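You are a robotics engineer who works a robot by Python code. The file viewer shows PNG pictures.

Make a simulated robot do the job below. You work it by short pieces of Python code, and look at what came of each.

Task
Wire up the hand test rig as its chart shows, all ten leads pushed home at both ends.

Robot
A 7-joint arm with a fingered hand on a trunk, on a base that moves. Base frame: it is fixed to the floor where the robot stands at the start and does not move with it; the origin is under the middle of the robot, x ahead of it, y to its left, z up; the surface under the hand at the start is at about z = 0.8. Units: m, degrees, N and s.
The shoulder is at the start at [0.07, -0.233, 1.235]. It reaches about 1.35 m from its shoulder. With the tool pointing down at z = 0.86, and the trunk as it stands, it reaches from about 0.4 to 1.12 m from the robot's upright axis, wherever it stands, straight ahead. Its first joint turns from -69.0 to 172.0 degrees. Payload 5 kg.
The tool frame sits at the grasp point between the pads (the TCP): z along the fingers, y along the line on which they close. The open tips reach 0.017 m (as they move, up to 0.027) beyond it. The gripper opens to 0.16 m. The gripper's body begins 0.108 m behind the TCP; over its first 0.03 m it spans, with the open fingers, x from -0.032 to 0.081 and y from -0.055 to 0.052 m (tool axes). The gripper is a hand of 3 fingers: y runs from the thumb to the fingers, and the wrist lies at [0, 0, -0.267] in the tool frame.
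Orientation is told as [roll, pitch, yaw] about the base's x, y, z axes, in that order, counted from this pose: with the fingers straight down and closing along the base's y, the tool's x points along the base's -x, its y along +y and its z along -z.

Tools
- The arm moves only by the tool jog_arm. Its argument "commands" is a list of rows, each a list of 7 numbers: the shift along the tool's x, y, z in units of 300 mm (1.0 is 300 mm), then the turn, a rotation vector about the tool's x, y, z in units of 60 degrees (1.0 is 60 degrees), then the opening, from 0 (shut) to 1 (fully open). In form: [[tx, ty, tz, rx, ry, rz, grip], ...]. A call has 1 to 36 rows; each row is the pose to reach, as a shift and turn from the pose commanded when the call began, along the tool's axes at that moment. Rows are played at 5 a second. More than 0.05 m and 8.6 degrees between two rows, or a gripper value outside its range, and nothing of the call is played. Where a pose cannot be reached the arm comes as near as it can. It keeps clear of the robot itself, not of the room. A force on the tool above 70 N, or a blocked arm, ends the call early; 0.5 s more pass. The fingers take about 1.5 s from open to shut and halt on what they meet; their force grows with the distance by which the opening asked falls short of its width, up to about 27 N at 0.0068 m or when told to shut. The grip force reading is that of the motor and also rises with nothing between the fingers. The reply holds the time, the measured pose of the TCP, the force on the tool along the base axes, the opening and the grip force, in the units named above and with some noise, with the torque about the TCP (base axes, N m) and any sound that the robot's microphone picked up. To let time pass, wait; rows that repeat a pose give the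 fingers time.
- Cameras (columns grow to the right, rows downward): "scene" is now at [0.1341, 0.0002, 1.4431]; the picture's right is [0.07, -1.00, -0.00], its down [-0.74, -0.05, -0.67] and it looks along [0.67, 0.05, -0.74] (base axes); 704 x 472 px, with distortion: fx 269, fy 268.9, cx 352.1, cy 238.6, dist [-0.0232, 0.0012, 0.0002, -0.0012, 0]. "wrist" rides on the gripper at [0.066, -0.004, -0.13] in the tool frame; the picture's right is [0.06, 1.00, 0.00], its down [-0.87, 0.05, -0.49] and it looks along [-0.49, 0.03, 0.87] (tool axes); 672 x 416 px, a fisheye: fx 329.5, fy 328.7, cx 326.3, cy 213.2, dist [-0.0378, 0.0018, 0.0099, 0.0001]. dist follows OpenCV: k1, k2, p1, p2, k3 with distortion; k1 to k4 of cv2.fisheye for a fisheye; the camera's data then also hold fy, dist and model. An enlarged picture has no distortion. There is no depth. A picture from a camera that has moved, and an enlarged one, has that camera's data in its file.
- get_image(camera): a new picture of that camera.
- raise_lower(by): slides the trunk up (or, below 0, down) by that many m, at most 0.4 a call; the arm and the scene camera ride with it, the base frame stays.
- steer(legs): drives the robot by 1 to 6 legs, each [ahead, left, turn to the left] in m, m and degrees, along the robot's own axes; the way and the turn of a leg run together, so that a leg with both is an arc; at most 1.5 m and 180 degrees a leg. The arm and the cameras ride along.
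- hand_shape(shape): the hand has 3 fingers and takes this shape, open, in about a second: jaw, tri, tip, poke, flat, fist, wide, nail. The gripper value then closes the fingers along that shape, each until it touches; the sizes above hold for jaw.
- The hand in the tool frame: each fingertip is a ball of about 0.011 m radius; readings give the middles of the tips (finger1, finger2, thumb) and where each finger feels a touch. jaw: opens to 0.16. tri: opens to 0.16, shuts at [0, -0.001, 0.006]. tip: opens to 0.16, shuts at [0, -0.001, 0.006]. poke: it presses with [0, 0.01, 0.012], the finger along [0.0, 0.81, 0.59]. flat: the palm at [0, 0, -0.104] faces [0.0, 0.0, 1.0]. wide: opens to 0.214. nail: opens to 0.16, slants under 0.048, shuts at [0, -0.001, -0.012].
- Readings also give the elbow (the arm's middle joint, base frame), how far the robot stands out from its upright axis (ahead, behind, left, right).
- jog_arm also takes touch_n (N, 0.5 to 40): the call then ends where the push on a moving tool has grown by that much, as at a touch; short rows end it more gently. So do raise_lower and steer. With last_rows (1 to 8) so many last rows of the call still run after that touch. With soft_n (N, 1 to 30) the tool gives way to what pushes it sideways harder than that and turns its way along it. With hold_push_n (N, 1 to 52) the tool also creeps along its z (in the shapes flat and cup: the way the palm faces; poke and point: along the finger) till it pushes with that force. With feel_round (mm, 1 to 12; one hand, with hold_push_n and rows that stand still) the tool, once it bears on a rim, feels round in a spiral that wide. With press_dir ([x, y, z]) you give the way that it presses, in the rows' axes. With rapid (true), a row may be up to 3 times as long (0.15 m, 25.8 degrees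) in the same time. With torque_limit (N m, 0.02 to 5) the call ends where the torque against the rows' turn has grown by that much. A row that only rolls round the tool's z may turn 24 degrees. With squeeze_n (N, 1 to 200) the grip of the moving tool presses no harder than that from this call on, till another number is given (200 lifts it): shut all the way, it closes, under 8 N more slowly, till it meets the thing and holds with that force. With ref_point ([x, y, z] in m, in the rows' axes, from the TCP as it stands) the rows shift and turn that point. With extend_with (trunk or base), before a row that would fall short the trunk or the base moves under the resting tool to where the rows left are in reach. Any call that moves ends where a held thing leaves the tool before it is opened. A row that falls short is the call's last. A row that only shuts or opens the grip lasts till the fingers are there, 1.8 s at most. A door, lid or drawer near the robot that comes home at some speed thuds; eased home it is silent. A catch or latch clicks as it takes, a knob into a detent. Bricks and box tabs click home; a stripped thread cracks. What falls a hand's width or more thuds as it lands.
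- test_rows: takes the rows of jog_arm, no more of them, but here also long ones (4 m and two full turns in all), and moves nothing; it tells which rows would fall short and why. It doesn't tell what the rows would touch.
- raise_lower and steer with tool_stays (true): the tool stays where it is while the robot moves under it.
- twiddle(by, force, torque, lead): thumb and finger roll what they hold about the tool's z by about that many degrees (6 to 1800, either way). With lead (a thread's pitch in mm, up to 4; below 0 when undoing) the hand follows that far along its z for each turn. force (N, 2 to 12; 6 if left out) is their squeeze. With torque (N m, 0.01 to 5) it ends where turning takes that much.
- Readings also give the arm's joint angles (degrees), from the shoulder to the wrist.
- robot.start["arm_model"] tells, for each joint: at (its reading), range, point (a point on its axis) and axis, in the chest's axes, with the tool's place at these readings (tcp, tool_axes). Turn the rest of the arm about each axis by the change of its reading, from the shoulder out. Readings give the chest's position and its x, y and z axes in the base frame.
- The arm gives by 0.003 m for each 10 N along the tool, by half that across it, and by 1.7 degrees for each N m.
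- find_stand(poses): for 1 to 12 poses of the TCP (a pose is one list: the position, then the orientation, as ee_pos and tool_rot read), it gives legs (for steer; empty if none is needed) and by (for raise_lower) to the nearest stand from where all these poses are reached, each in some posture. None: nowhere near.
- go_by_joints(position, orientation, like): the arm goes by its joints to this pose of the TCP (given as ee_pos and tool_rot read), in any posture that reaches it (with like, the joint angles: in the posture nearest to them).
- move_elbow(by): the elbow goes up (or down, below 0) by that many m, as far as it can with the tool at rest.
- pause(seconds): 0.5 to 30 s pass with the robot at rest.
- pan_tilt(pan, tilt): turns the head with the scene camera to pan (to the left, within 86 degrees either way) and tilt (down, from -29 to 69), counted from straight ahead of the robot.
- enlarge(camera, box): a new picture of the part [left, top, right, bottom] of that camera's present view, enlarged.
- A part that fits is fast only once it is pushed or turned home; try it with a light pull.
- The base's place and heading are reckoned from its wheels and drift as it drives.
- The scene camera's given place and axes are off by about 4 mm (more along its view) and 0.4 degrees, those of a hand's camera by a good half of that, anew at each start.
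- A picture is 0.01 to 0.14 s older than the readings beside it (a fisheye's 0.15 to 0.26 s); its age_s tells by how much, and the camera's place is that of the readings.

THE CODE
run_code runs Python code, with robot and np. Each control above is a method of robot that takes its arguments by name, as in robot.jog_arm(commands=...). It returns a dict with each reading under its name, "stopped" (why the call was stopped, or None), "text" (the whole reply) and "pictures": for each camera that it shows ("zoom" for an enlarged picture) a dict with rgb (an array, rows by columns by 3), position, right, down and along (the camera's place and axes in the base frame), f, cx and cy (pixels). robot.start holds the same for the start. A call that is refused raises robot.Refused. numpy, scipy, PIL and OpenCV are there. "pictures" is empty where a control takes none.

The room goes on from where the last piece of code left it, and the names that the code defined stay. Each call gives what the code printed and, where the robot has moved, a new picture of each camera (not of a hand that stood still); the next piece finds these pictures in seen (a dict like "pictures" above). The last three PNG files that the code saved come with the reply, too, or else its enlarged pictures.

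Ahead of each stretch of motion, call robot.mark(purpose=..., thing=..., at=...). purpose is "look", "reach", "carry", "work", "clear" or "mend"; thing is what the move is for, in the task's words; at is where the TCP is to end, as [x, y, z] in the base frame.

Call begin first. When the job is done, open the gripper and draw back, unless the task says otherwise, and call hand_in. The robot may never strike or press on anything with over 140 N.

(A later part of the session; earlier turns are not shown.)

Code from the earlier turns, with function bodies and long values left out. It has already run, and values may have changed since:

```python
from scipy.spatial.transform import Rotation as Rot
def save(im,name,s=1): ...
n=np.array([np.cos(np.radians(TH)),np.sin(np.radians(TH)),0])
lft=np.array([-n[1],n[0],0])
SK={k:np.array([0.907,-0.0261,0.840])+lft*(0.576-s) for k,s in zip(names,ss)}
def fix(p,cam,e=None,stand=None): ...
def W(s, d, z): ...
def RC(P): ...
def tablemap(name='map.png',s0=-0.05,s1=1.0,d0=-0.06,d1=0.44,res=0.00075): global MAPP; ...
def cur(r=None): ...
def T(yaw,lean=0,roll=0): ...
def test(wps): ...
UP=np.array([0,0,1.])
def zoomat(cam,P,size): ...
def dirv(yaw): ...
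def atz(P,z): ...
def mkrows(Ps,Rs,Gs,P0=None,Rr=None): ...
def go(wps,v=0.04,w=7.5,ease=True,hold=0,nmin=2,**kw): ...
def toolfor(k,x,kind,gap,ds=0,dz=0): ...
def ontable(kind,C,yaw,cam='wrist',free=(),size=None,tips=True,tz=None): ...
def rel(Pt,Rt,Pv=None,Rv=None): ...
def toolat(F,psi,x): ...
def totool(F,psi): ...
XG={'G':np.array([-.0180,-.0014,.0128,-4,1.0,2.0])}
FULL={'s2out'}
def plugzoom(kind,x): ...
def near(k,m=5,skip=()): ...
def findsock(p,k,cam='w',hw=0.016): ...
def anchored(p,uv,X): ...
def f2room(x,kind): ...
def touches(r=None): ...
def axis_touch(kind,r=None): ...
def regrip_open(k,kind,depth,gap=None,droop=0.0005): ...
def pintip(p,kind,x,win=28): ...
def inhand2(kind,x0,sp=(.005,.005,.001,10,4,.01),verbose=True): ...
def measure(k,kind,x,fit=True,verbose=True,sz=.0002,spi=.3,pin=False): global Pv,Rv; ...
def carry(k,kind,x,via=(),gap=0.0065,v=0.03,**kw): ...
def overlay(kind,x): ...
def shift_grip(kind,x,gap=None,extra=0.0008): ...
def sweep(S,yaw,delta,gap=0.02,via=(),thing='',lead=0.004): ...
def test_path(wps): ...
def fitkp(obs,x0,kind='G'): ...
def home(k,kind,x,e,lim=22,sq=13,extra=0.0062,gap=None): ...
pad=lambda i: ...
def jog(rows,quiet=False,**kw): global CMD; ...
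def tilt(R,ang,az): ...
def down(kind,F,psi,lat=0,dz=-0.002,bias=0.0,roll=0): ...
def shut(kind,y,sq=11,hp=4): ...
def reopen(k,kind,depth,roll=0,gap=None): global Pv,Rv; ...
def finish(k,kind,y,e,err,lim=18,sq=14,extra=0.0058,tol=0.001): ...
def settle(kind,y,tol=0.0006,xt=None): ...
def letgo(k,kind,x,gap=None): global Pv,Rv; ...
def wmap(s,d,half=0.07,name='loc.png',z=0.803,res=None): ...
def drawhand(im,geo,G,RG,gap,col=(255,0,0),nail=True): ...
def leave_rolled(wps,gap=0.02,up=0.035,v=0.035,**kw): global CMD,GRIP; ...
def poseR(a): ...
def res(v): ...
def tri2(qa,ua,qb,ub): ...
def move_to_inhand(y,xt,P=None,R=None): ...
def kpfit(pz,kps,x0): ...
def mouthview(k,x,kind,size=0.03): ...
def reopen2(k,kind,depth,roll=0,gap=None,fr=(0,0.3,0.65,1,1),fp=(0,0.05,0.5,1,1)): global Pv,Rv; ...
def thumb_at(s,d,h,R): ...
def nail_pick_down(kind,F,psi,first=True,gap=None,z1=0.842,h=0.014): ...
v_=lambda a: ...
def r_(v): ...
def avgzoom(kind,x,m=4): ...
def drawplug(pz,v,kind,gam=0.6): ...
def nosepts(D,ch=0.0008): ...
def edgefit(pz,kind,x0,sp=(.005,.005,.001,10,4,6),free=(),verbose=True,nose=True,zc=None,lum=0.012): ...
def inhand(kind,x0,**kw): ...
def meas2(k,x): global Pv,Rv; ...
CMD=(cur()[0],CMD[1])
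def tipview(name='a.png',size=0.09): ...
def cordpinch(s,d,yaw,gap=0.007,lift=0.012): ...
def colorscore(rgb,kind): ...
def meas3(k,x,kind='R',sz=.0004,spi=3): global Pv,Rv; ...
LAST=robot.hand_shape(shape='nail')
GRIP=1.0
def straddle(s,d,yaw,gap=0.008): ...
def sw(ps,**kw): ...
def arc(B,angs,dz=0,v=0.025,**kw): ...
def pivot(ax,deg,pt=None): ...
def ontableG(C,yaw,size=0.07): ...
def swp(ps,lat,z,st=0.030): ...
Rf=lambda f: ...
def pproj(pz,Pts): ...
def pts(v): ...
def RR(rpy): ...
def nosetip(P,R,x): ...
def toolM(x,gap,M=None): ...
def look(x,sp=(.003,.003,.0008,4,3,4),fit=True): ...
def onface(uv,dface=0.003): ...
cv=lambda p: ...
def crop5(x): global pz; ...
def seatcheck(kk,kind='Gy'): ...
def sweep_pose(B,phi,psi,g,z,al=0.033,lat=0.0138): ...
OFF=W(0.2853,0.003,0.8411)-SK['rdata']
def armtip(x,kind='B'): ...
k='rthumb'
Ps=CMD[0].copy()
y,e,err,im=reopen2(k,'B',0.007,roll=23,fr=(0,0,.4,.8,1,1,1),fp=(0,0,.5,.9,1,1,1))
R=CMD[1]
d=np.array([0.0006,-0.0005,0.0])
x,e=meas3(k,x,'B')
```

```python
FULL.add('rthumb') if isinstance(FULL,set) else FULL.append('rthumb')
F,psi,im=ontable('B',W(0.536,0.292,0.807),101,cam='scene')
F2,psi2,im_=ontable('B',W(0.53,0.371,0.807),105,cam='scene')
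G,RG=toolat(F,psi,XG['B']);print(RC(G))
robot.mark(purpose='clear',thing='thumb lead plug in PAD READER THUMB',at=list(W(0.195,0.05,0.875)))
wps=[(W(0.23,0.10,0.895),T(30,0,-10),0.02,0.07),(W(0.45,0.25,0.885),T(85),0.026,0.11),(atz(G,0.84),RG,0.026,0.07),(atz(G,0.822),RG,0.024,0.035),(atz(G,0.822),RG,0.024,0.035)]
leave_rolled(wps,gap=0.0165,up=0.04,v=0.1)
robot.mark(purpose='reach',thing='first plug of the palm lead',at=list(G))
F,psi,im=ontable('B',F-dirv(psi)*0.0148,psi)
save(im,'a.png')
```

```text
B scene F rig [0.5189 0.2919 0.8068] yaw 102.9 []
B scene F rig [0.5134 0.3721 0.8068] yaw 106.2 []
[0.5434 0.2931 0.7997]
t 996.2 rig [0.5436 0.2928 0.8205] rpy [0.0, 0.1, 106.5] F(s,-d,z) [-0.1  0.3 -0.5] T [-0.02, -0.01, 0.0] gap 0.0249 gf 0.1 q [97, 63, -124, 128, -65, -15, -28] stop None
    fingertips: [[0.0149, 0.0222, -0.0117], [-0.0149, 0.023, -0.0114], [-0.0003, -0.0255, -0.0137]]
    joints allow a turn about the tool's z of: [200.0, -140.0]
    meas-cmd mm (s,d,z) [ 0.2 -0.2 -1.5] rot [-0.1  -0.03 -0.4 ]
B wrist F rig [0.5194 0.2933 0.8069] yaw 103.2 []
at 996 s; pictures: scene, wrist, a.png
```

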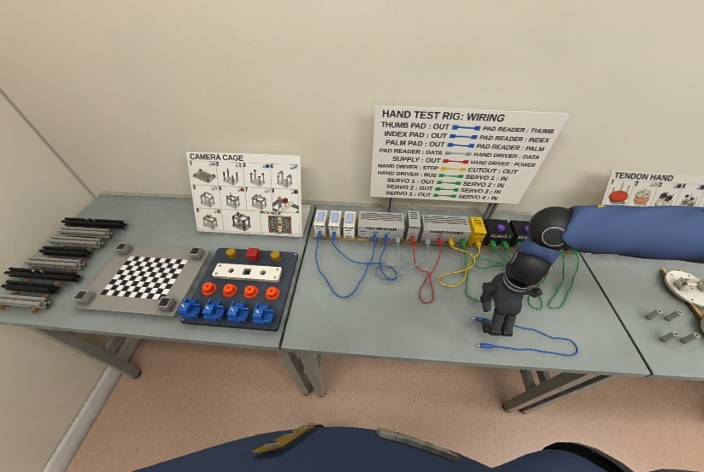

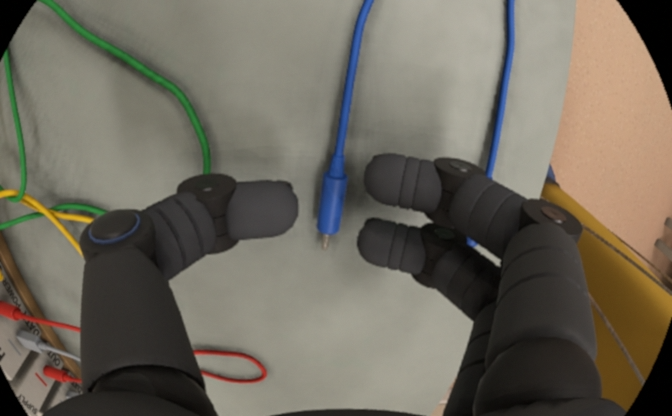

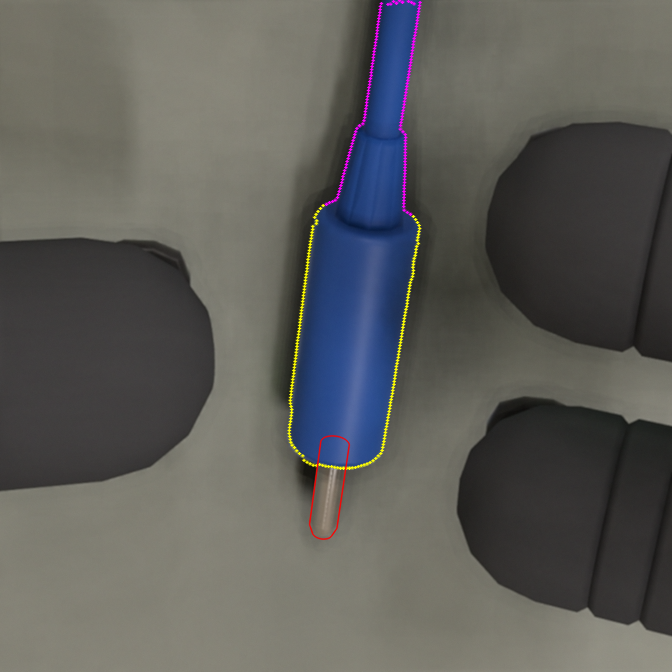

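```python
k='rpalm'
G,RG=toolat(F,psi,XG['B']);Pc,Rc=rel(G,RG)
go([(Pc+UP*0.007,Rc,0.02,0.025),(Pc-UP*0.003,Rc,0.02,0.006)],ease=False,touch_n=2.5)
x0=totool(F,psi);x0[2]=-0.007;x0[5]=0
y,im=inhand('B',x0,sp=[.005,.005,.001,10,.4,.01])
y=settle('B',y,xt=-0.0245)
y,im=shut('B',y,sq=8,hp=3.5)
print(y)
if -0.0268<y[0]<-0.0228:
    robot.mark(purpose='carry',thing='palm lead plug to PAD READER PALM',at=list(W(0.162,0.045,0.835)))
    go([(CMD[0]+UP*0.010,CMD[1],None)],v=0.015,hold=2)
    y,im=inhand2('B',y,sp=(.004,.004,.0006,8,5,.01))
save(np.hstack([im,tipview(None,0.07)]),'a.png');print(y)
```

```text
t 998.1 rig [0.5432 0.2948 0.7994] rpy [0.2, 0.0, 107.1] F(s,-d,z) [-0.3 -0.2  1.4] T [0.04, 0.01, -0.04] gap 0.0201 gf 0.2 q [94, 62, -125, 127, -64, -16, -29] stop stopped in row 3: the force on the tool changed by as much as was asked; the commanded pose now lies on the row's line, as far along as the tool got
    fingertips: [[0.0144, 0.0206, -0.0116], [-0.015, 0.0212, -0.0121], [-0.0004, -0.0219, -0.0127]]
    touch: [-, [-0.0147, 0.0185, -0.0005], [-0.0003, -0.0214, -0.0005]]
    joints allow a turn about the tool's z of: [200.0, -140.0]
    stopped in row 3: the force on the tool changed by as much as was asked; the commanded pose now lies on the row's line, as far along as the tool got
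    meas-cmd mm (s,d,z) [0.9 0.3 0. ] rot [-0.16  0.29 -0.33]
fit F mm [-21.97  -1.95  -8.65] ypr [-4.2  0.3  0. ] sd [0.21 0.04 0.28 0.11 0.38 0.01] n 268 med px 0.51 {}
settle [2.6 0.  0. ]
t 1000.6 rig [0.5453 0.2961 0.7985] rpy [0.1, 0.0, 107.1] F(s,-d,z) [ 0.  -0.6  4.8] T [0.05, 0.01, 0.0] gap 0.0039 gf 5.0 q [94, 63, -125, 127, -64, -16, -30] stop None
    mean force: [0.09, -0.17, 4.17]
    fingertips: [[0.015, 0.0111, -0.012], [-0.0149, 0.0115, -0.0109], [0.0006, -0.0152, -0.0129]]
    touch: [[0.0141, 0.003, -0.008], [-0.0143, 0.0043, -0.0083], [-0.001, -0.007, -0.0095]]
    joints allow a turn about the tool's z of: [200.0, -140.0]
    meas-cmd mm (s,d,z) [0. 0. 0.] rot [0. 0. 0.]
fit F mm [-24.98  -3.52  -7.15] ypr [-6.4  0.6  0. ] sd [0.39 0.06 0.48 0.24 0.96 0.01] n 93 med px 0.45 {}
[-0.025  -0.0035 -0.0072 -6.3972  0.6086  0.    ]
t 1001.8 rig [0.5449 0.2949 0.8089] rpy [0.2, 0.0, 107.1] F(s,-d,z) [-0.4  0.   0.3] T [0.0, 0.02, -0.02] gap 0.0033 gf 4.8 q [95, 63, -124, 127, -65, -16, -29] stop None
    mean force: [-0.09, -0.49, -0.07]
    fingertips: [[0.015, 0.0111, -0.012], [-0.0155, 0.0113, -0.0107], [0.0006, -0.0152, -0.0129]]
    touch: [[0.0142, 0.0035, -0.0076], [-0.0151, 0.0028, -0.0079], [-0.0014, -0.0059, -0.0088]]
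    joints allow a turn about the tool's z of: [200.0, -140.0]
    meas-cmd mm (s,d,z) [-0.4 -1.2  0.4] rot [-0.03  0.1   0.  ]
pin [292. 537.] pred [304. 527.] q 1.31
fit F mm [-24.67  -3.82  -6.68] ypr [-7.5  0.4  0. ] sd [0.41 0.05 0.51 0.18 0.46 0.01] n 85 med px 1.12 {}
[-0.0247 -0.0038 -0.0067 -7.5339  0.426   0.    ]
at 1003 s; pictures: scene, wrist, a.png
```

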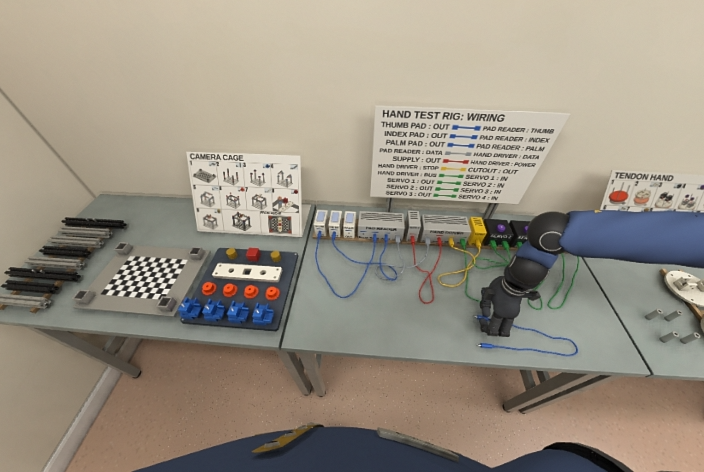

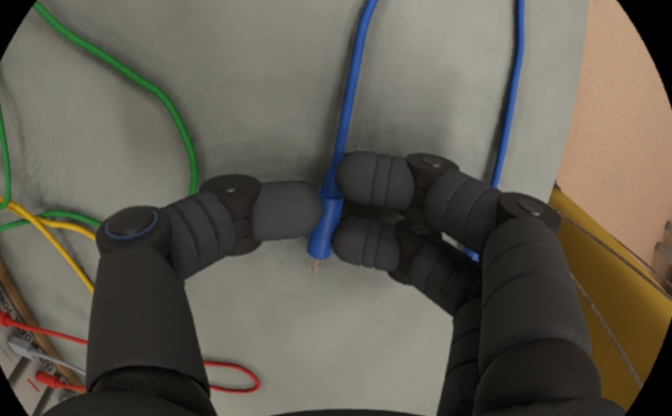

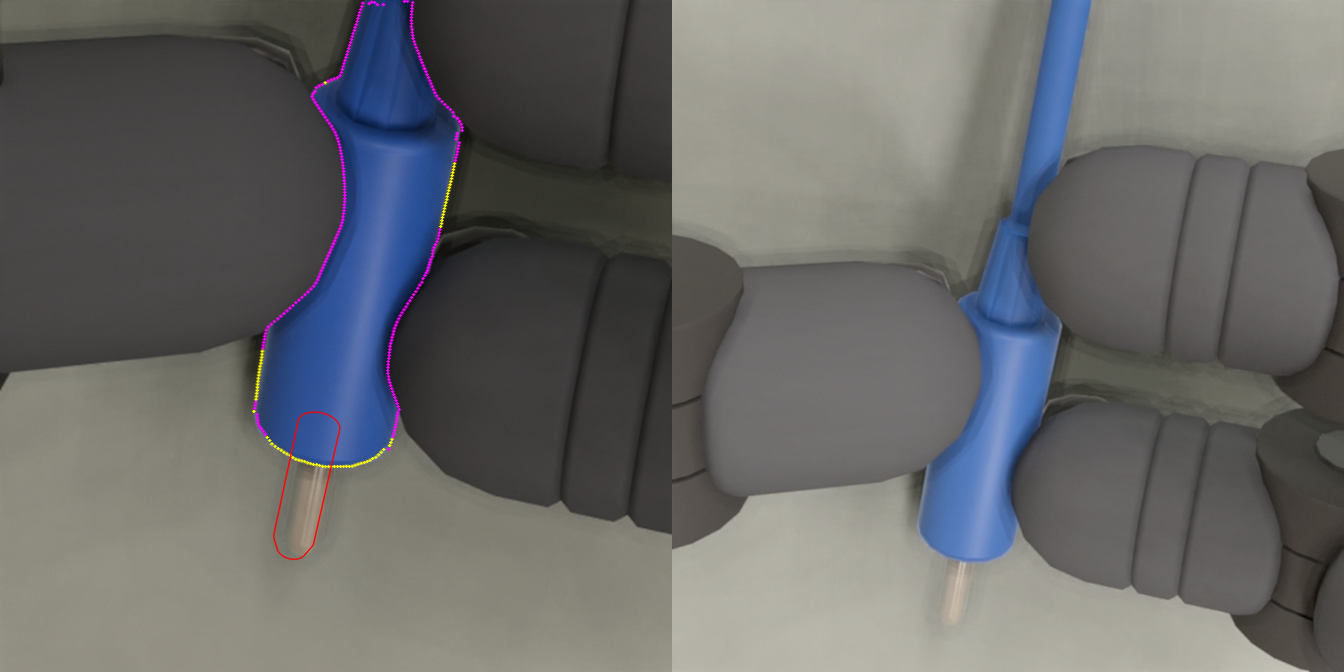

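```python
x,im=inhand('B',np.array([-.0253,-.0035,-.0066,-6.5,0.5,0]),sp=[.003,.003,.0003,4,2,.01]);x[5]=18
wps=[(W(0.525,0.29,0.845),T(104),None,0.07),(W(0.40,0.255,0.882),T(98),None,0.12),(W(0.15,0.18,0.888),T(95),None,0.13),(W(0.05,0.15,0.888),T(92),None,0.1)]
print(test(wps))
go(wps,v=0.12,w=8.2,hold=1)
tablemap(s0=-0.07,s1=0.75,d0=0.05,d1=0.44,res=0.0006)
```

```text
fit F mm [-24.73  -3.49  -6.59] ypr [-6.5  1.4 -0. ] sd [0.28 0.06 0.29 0.32 1.74 0.01] n 101 med px 0.40 {}
every row is in reach
fingertips at the last pose, as now bent (base frame): [[0.599, 0.411, 0.9], [0.597, 0.441, 0.899], [0.624, 0.427, 0.901]]
t 1006.4 rig [0.0494 0.1495 0.8901] rpy [0.0, -0.2, 92.6] F(s,-d,z) [0.1 0.6 0.5] T [0.0, 0.0, 0.02] gap 0.0015 gf 7.7 q [97, 8, -112, 102, -68, 3, 18] stop None
    fingertips: [[0.0149, 0.0098, -0.0122], [-0.015, 0.011, -0.0105], [-0.0003, -0.0137, -0.013]]
    touch: [[0.0115, 0.0025, -0.0031], [-0.0154, 0.0034, -0.0087], [-0.0018, -0.0055, -0.0078]]
    joints allow a turn about the tool's z of: [150.0, -200.0]
    meas-cmd mm (s,d,z) [-0.6 -0.5  2.1] rot [0.2  0.01 0.6 ]
at 1006 s; pictures: scene, wrist, map.png
```

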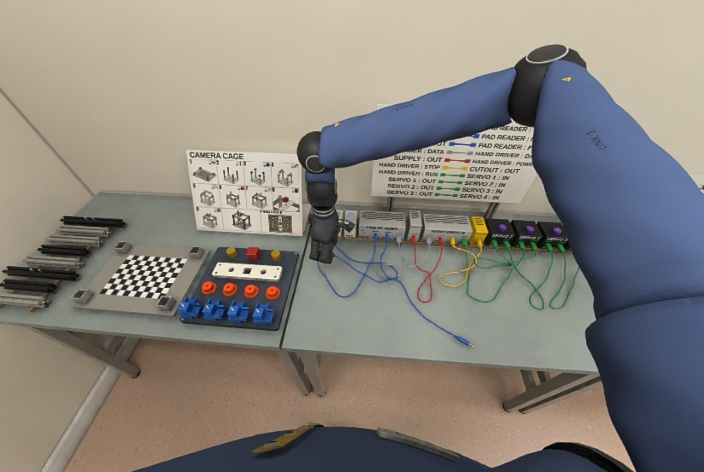

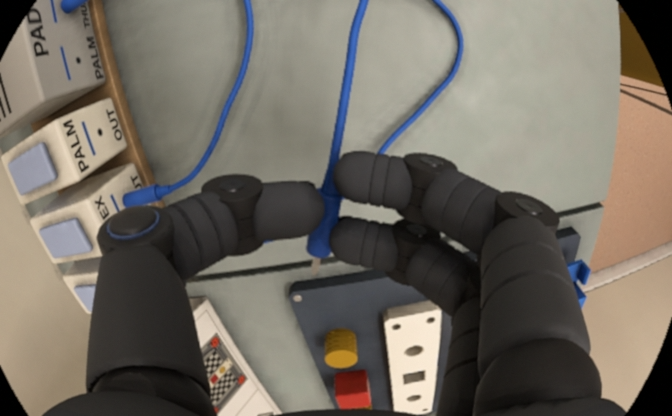

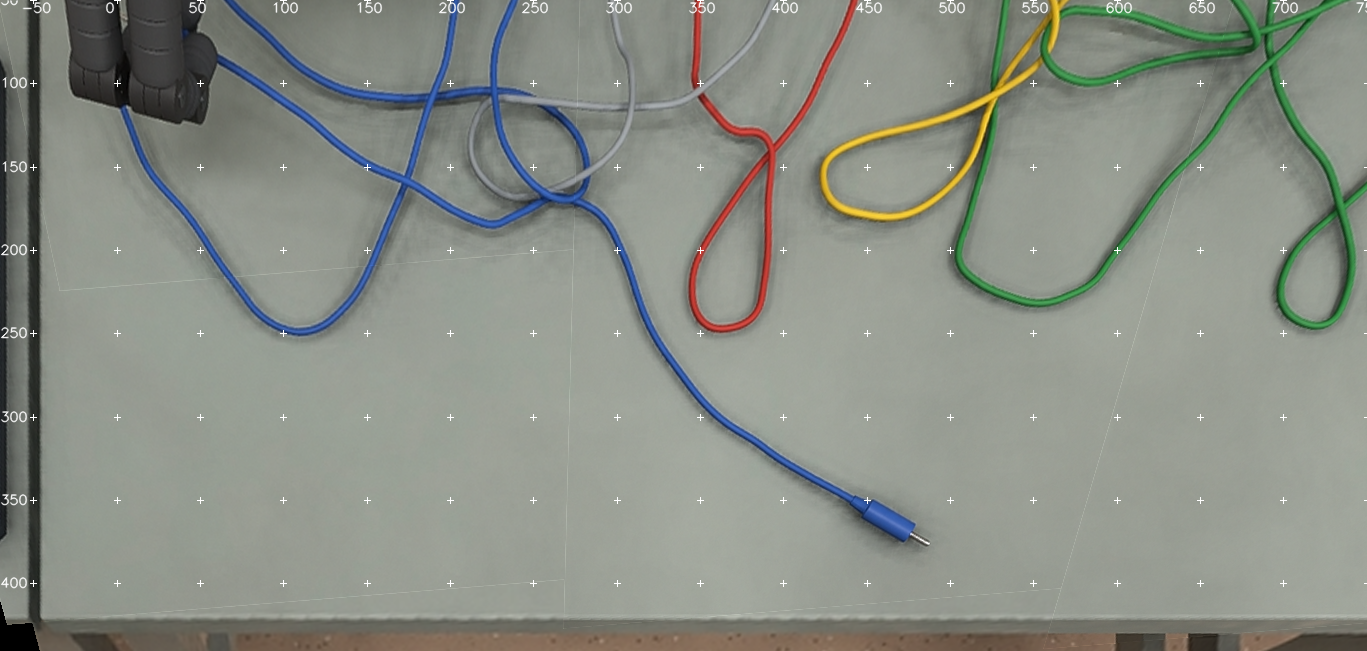

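```python
x,im=inhand('B',x,sp=[.003,.003,.0005,4,3,.01])
Pt,Rt=toolfor(k,x,'B',0.006);Pt=Pt+OFF-UP*0.001
print(RC(Pt),Rot.from_matrix(Rt@T(0).T).as_euler('xyz',degrees=True))
wps=[(W(0.11,0.115,0.875),T(55,0,-8),None,0.09),(W(0.152,0.085,0.855),T(28,0,-16),None,0.07),(Pt-n*0.013+UP*0.003,Rt,None,0.05),(Pt,Rt,None,0.025)]
go(wps,v=0.09,w=8.2,hold=3)
x,e,im=measure(k,'B',x,pin=True,sz=.0005)
save(np.hstack([im,mouthview(k,x,'B',0.035)[:,672:]]),'a.png');armtip(x)
```

```text
fit F mm [-24.12  -3.38  -6.34] ypr [-4.8  2.1 18. ] sd [0.41 0.06 0.48 0.34 2.19 0.01] n 106 med px 0.42 {}
[0.1605 0.0471 0.8328] [-18.1124  -0.5243  22.5131]
t 1009.2 rig [0.16   0.045  0.8328] rpy [-17.9, -0.6, 22.7] F(s,-d,z) [ 0.3  0.5 -0.1] T [-0.01, -0.03, -0.02] gap 0.0015 gf 8.3 q [98, 2, -125, 86, -74, 6, 78] stop None
    mean force: [0.38, -0.14, -0.09]
    fingertips: [[0.0149, 0.0098, -0.0122], [-0.015, 0.011, -0.0105], [-0.0003, -0.0137, -0.013]]
    touch: [[0.0121, 0.0023, -0.0024], [-0.0133, 0.0021, -0.0065], [-0.0016, -0.0058, -0.0057]]
    joints allow a turn about the tool's z of: [90.0, -260.0]
    meas-cmd mm (s,d,z) [-0.4 -2.  -0. ] rot [0.23 0.01 0.19]
  seen bar:rpalm bar:supply bar:ddata | shift [ 2.5 -1.1 -1.4] res 0.2
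pin [300. 551.] pred [304. 542.] q 2.76
fit F mm [-24.47  -3.58  -6.14] ypr [-5.8 -0.4 18. ] sd [0.36 0.04 0.45 0.16 0.45 0.01] n 93 med px 0.65 {}
nose tip off socket (s,gap,z) mm [-0.48  3.67  2.3 ] plug ypr [ 0.1 -2.9  0.2] | body gap if level with socket 16.37
by the arm: tip - mouth [-0.3  3.6 -0.4]
at 1010 s; pictures: scene, wrist, a.png
```

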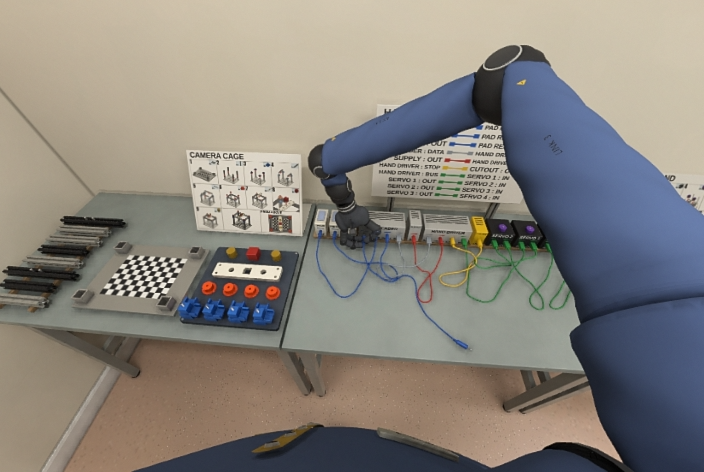

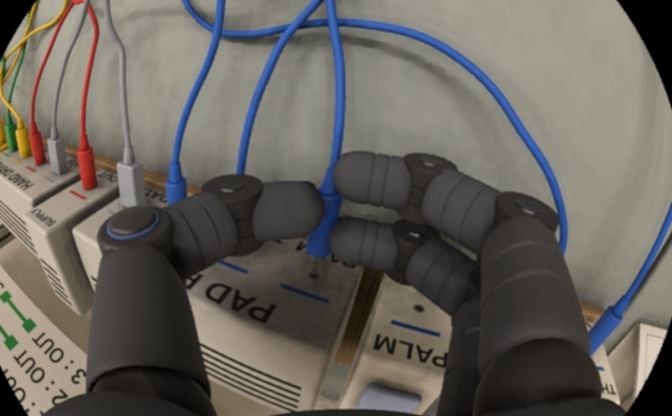

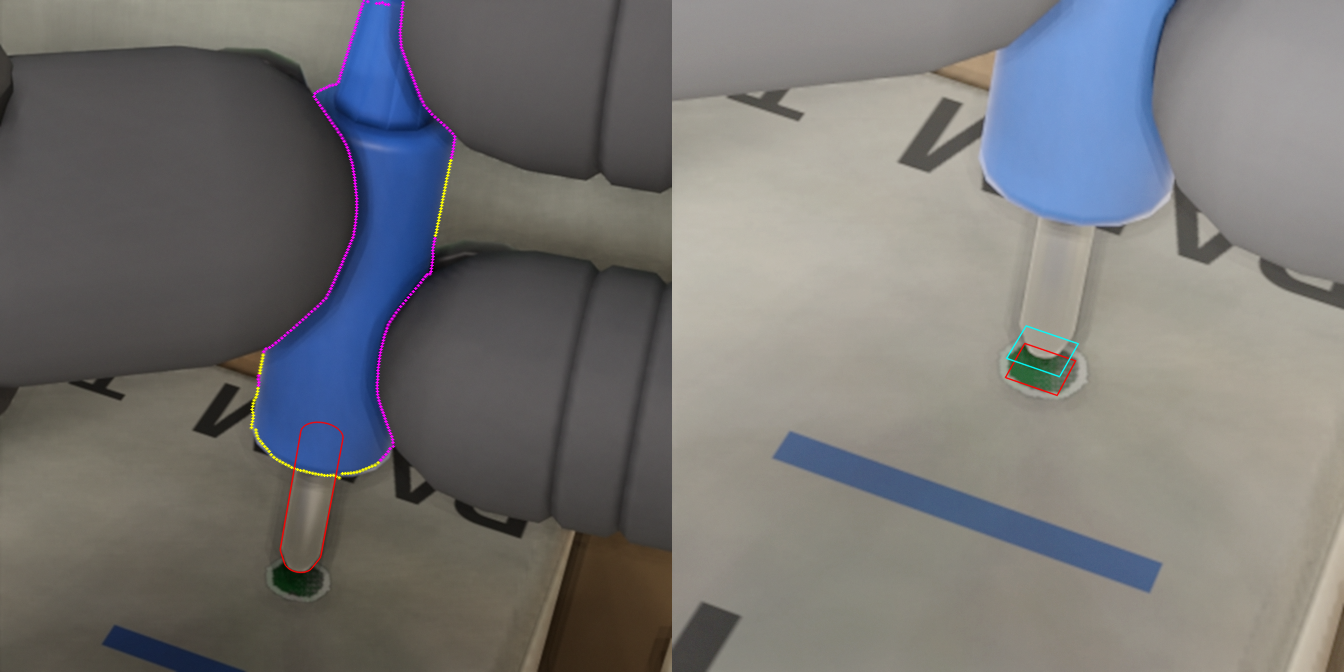

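```python
a=zoomat('wrist',SK[k],0.02)['rgb'];b=zoomat('wrist',SK['palm'],0.03)['rgb']
f=lambda a:np.clip((a/255.)**0.5*255*1.2,0,255).astype(np.uint8)
save(np.hstack([f(a),f(b)]),'a.png')
```

```text
at 1010 s; pictures: a.png
```

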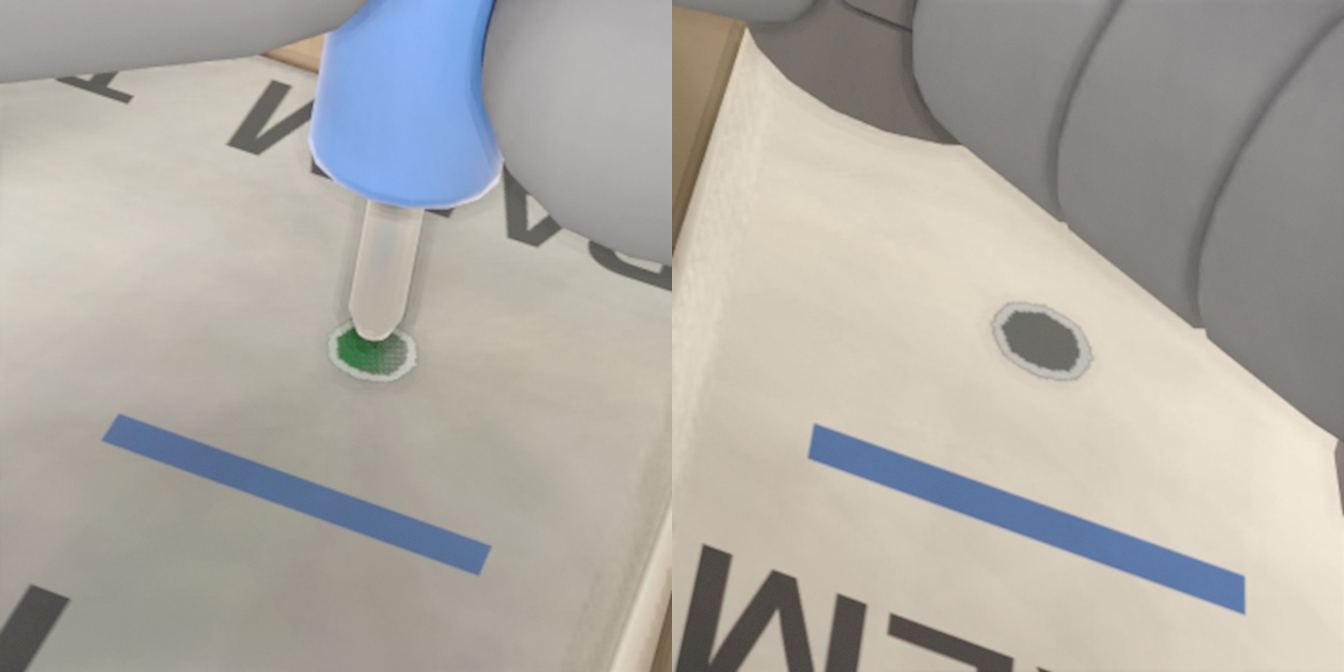

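```python
robot.mark(purpose='work',thing='palm lead plug into PAD READER PALM',at=list(CMD[0]+n*0.019))
Ps=CMD[0].copy();P1,R1=pivot(lft,2.6,SK[k]-n*0.0037+UP*0.0023);P1=P1-UP*0.0012
go([(P1+n*0.002,R1,None),(P1+n*0.013,R1,None)],v=0.004,ease=False,touch_n=3.5,hold=2,nmin=2)
print('advanced',(CMD[0]-Ps)@n)
x,e,im=measure(k,'B',x,sz=.0004,spi=2)
save(np.hstack([im,mouthview(k,x,'B',0.025)[:,:672]]),'a.png');armtip(x)
```

```text
t 1011.1 rig [0.1603 0.0369 0.8343] rpy [-17.6, 1.9, 22.8] F(s,-d,z) [-1.3  2.4  1.1] T [-0.01, 0.0, 0.0] gap 0.0015 gf 8.0 q [97, 1, -125, 83, -74, 9, 75] stop stopped in row 5: the force on the tool changed by as much as was asked; the commanded pose now lies on the row's line, as far along as the tool got
    fingertips: [[0.0149, 0.0098, -0.0122], [-0.015, 0.011, -0.0105], [-0.0003, -0.0137, -0.013]]
    touch: [[0.0121, 0.0029, -0.0032], [-0.0139, 0.0029, -0.0065], [-0.0021, -0.0058, -0.0056]]
    joints allow a turn about the tool's z of: [100.0, -250.0]
    stopped in row 5: the force on the tool changed by as much as was asked; the commanded pose now lies on the row's line, as far along as the tool got
    meas-cmd mm (s,d,z) [-0.2  0.   0.9] rot [ 0.32 -0.05  0.27]
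advanced 0.010125743447620423
  seen bar:rpalm bar:supply bar:ddata | shift [ 1.2 -1.  -0.2] res 0.2
fit F mm [-24.82  -3.32  -6.11] ypr [-5.2  0.3 18. ] sd [0.34 0.06 0.39 0.3  1.76 0.01] n 77 med px 0.29 {}
nose tip off socket (s,gap,z) mm [-0.55 -4.66  0.97] plug ypr [0.5 0.6 0.1] | body gap if level with socket 8.53
by the arm: tip - mouth [-0.5 -5.1 -0.9]
at 1011 s; pictures: scene, wrist, a.png
```

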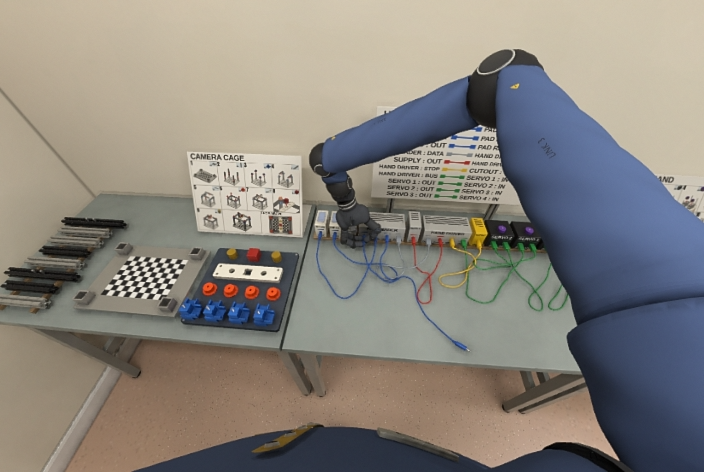

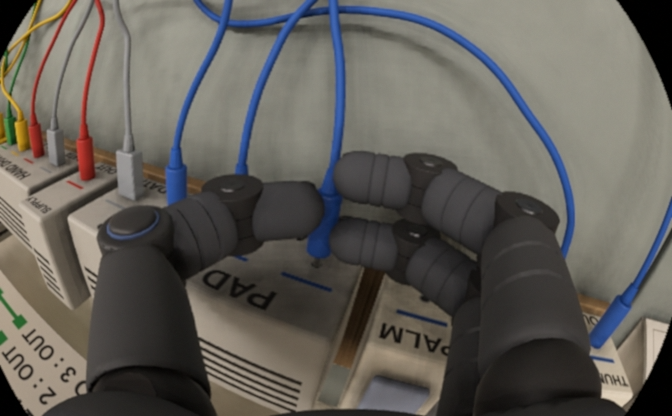

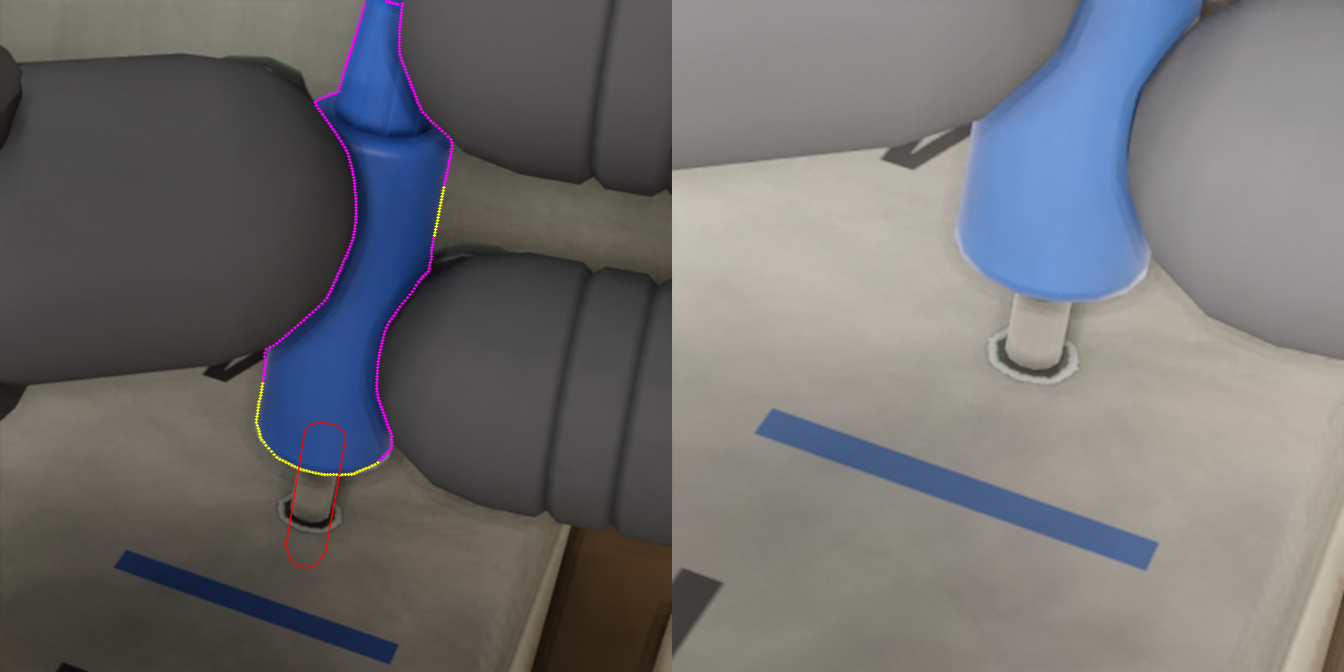

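```python
Ps=CMD[0].copy()
go([(CMD[0]+n*0.007,CMD[1],None)],v=0.005,ease=False,touch_n=11,squeeze_n=12,hold=2)
print('advanced',(CMD[0]-Ps)@n)
x,e=meas3(k,x,'B',sz=.0006)
```

```text
t 1012.0 rig [0.1602 0.0338 0.8342] rpy [-17.7, 1.9, 22.7] F(s,-d,z) [ 0.5 -6.4  1. ] T [0.03, -0.01, -0.01] gap 0.0005 gf 11.9 q [97, 1, -125, 82, -74, 9, 74] stop None
    mean force: [-6.69, -2.04, 0.57]
    fingertips: [[0.0149, 0.0098, -0.0122], [-0.015, 0.011, -0.0105], [-0.0003, -0.0137, -0.013]]
    touch: [[0.0124, 0.0028, -0.0028], [-0.0136, 0.0036, -0.007], [-0.0019, -0.0064, -0.0048]]
    joints allow a turn about the tool's z of: [100.0, -250.0]
    meas-cmd mm (s,d,z) [-0.3  3.8  0.8] rot [ 0.23 -0.08  0.18]
advanced 0.006999999999999985
  seen bar:rpalm bar:rdata bar:supply bar:ddata | shift [ 3.1 -2.2 -0.5] res 0.5
fit F mm [-23.96  -2.99  -6.03] ypr [-4.8  1.5 18. ] sd [0.49 0.06 0.59 0.37 2.38 0.01] n 74 med px 0.26 {}
nose tip off socket (s,gap,z) mm [-0.65 -7.35  1.22] plug ypr [0.5 2.  0.1] | body gap if level with socket 5.39
at 1012 s; pictures: scene, wrist, a.png
```

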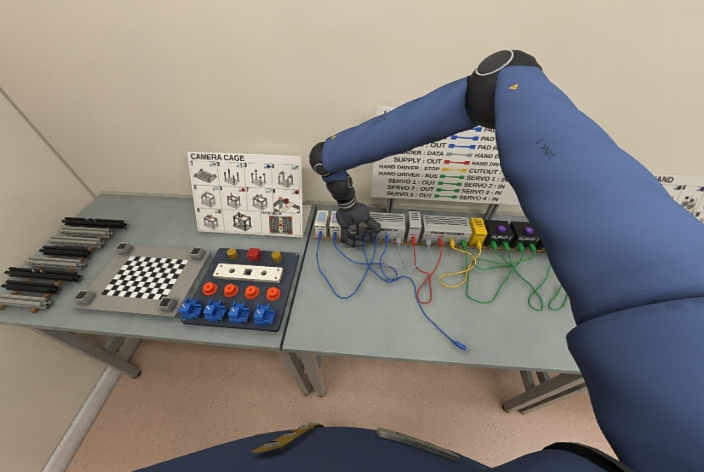

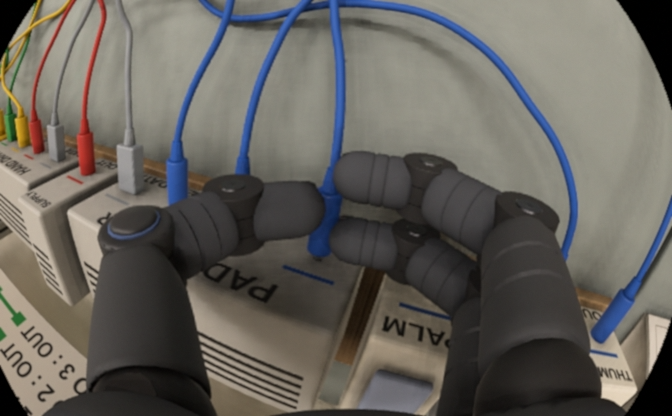

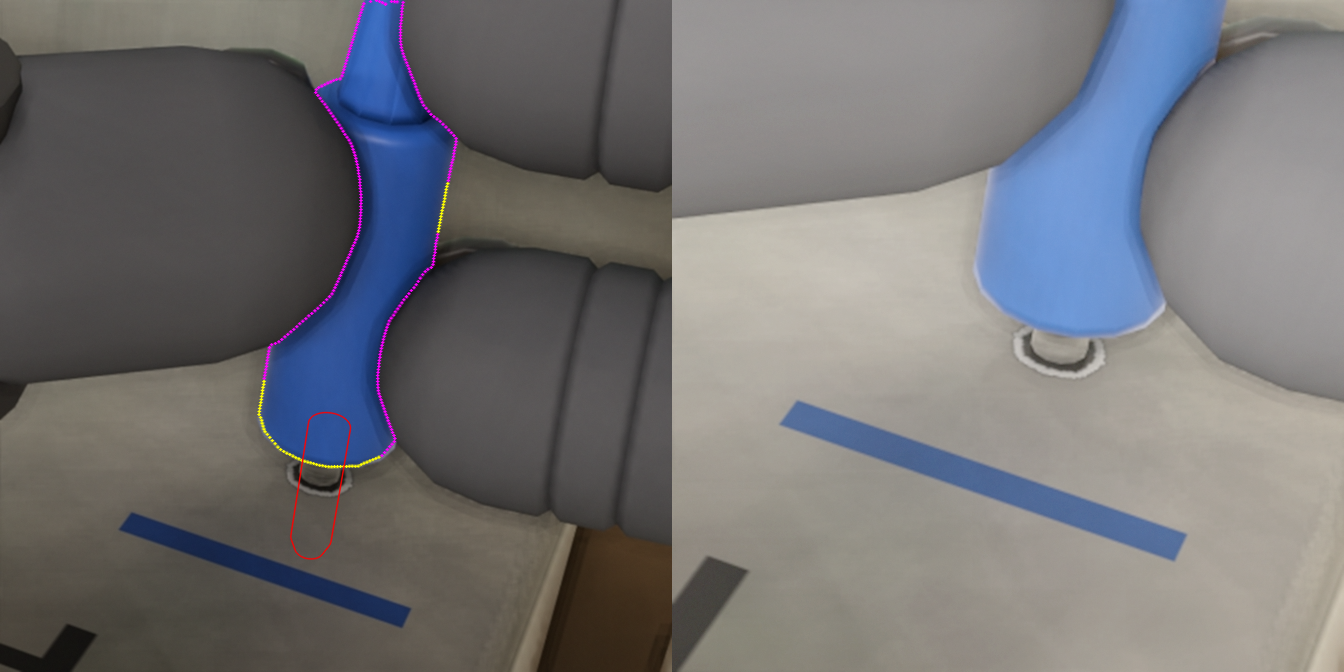

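```python
y,e,err,im=reopen2(k,'B',0.008,roll=23,fr=(0,0,.5,1,1,1),fp=(0,0,.5,1,1,1))
save(np.hstack([im,mouthview(k,y,'B',0.035)[:,:672]]),'a.png')
```

```text
t 1013.6 rig [0.1637 0.035  0.8257] rpy [-22.7, 2.7, 23.4] F(s,-d,z) [ 1.5  0.3 -0.7] T [0.0, 0.01, 0.04] gap 0.0162 gf 0.0 q [97, -3, -129, 80, -75, 10, 74] stop None
    mean force: [0.35, -0.12, -0.06]
    fingertips: [[0.0155, 0.0182, -0.0122], [-0.0152, 0.0183, -0.0116], [-0.0003, -0.0196, -0.0123]]
    joints allow a turn about the tool's z of: [100.0, -250.0]
    meas-cmd mm (s,d,z) [-0.9  2.  -0.8] rot [0.22 0.25 0.36]
  seen bar:rpalm palm bar:palm bar:rdata bar:supply | shift [ 2.5 -2.3 -1.3] res 1.0
fit F mm [-25.81  -3.19 -12.88] ypr [-7.  -0.7 23. ] sd [0.19 0.04 0.23 0.14 0.79 0.01] n 271 med px 0.62 {}
nose tip off socket (s,gap,z) mm [-0.26 -8.36  0.73] plug ypr [-0.1 -0.6  0.3] | body gap if level with socket 5.17
front on the true axis [-25.8  -3.2 -12.9] wanted [-26.2  -2.8 -12.2]
at 1014 s; pictures: scene, wrist, a.png
```

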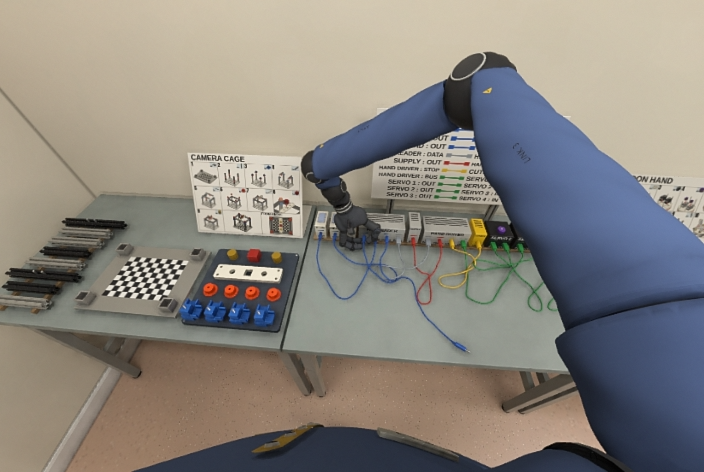

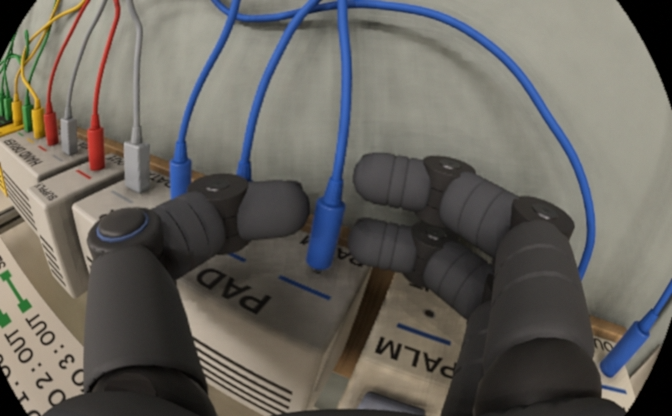

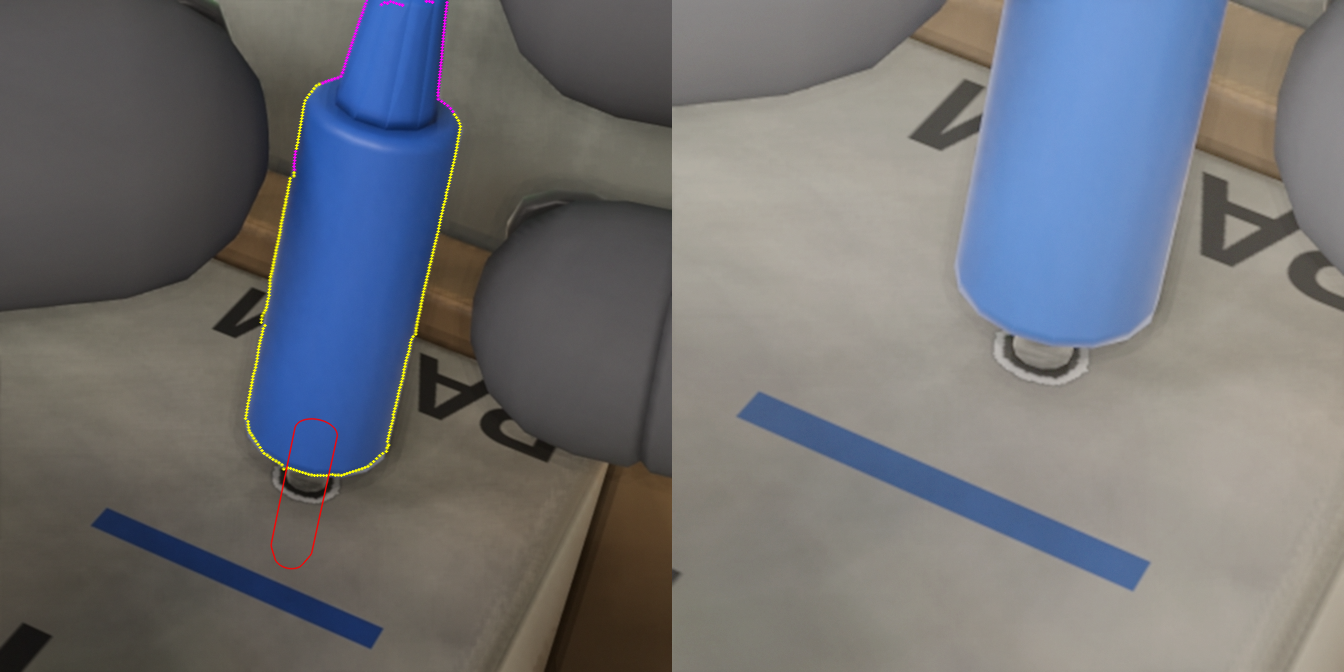

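```python
R=CMD[1];d=np.array([0.001,-0.0003,-0.0004])
jog(mkrows([CMD[0]+R@d]*3,[R]*3,[GRIP,0,0]),squeeze_n=16,quiet=True)
go([(CMD[0]+n*0.015,CMD[1],None)],v=0.005,ease=False,touch_n=17,hold=2)
x=np.array([-.026,-.0028,-.012,-6.5,-0.5,23])
x,e=meas3(k,x,'B')
```

```text
t 1016.8 rig [0.1641 0.0278 0.8273] rpy [-22.6, 2.6, 23.4] F(s,-d,z) [ 0.9 -0.2  0.2] T [0.0, -0.02, -0.05] gap 0.0048 gf 15.7 q [97, -3, -129, 79, -75, 11, 73] stop stopped in row 5: the force on the tool changed by as much as was asked; the commanded pose now lies on the row's line, as far along as the tool got
    fingertips: [[0.0149, 0.0121, -0.0119], [-0.0155, 0.0118, -0.012], [-0.0007, -0.0154, -0.0134]]
    touch: [[0.0148, 0.0041, -0.0125], [-0.0141, 0.0039, -0.0135], [-0.0006, -0.0059, -0.0126]]
    joints allow a turn about the tool's z of: [100.0, -250.0]
    heard: snap
    stopped in row 5: the force on the tool changed by as much as was asked; the commanded pose now lies on the row's line, as far along as the tool got
    meas-cmd mm (s,d,z) [-0.7  0.   0.3] rot [0.35 0.19 0.35]
  seen bar:rpalm bar:rdata bar:supply | shift [ 2.2 -1.5 -0.3] res 0.4
fit F mm [-24.68  -2.98 -11.93] ypr [-5.9  1.2 23. ] sd [0.36 0.05 0.38 0.34 2.   0.01] n 106 med px 0.29 {}
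nose tip off socket (s,gap,z) mm [  0.24 -14.45  -0.83] plug ypr [0.1 1.3 0.2] | body gap if level with socket -0.05
at 1017 s; pictures: scene, wrist, a.png
```

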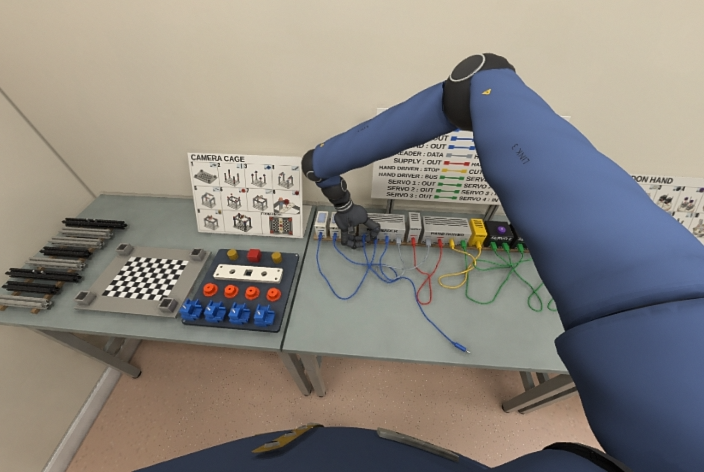

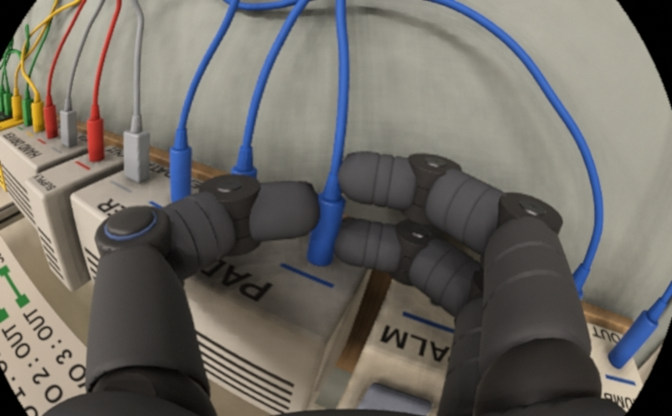

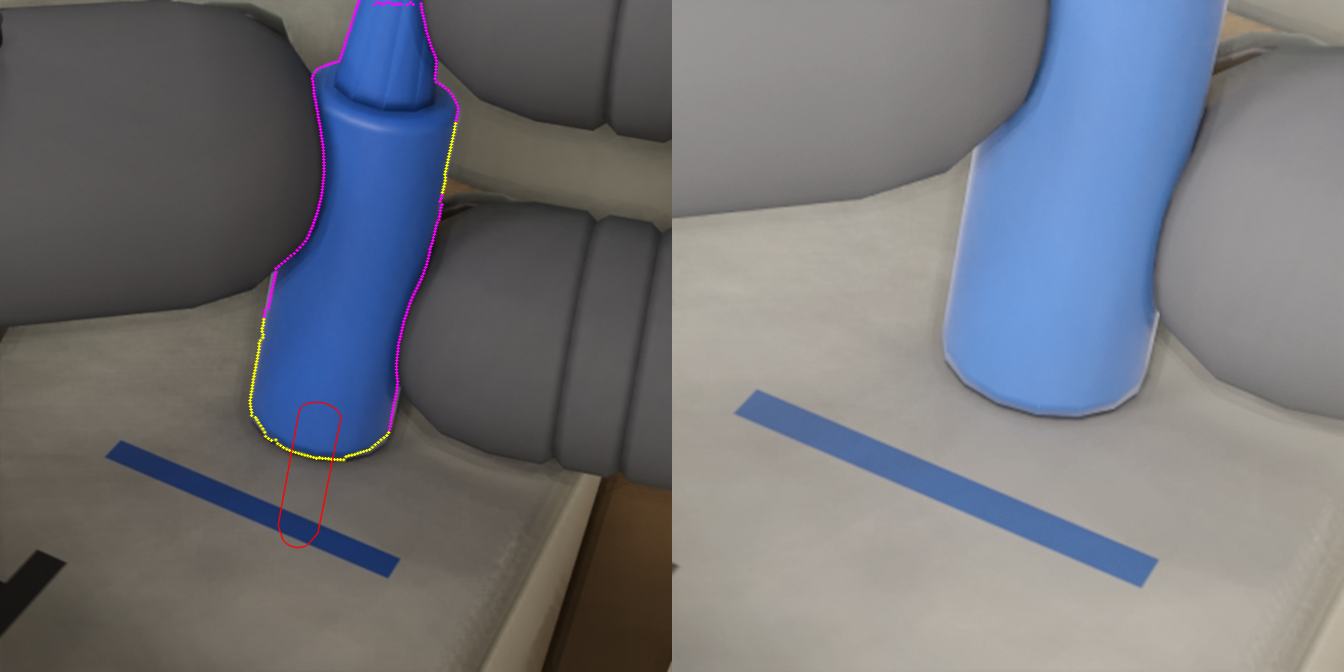

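```python
FULL.add('rpalm') if isinstance(FULL,set) else FULL.append('rpalm')
Pc,Rc=cur()
zs=fix(zoomat('scene',Pc+UP*0.02,0.17),'s');zw=fix(zoomat('wrist',Pc+Rc@np.array([0,0,-0.02]),0.2),'w')
g=lambda a:np.clip((a/255.)**0.55*255*1.15,0,255).astype(np.uint8)
print(zs['rgb'].shape,zw['rgb'].shape)
save(g(zs['rgb']),'a.png',2);save(g(zw['rgb']),'b.png',2)
```

```text
(474, 704, 3) (672, 672, 3)
at 1017 s; pictures: a.png, b.png
```

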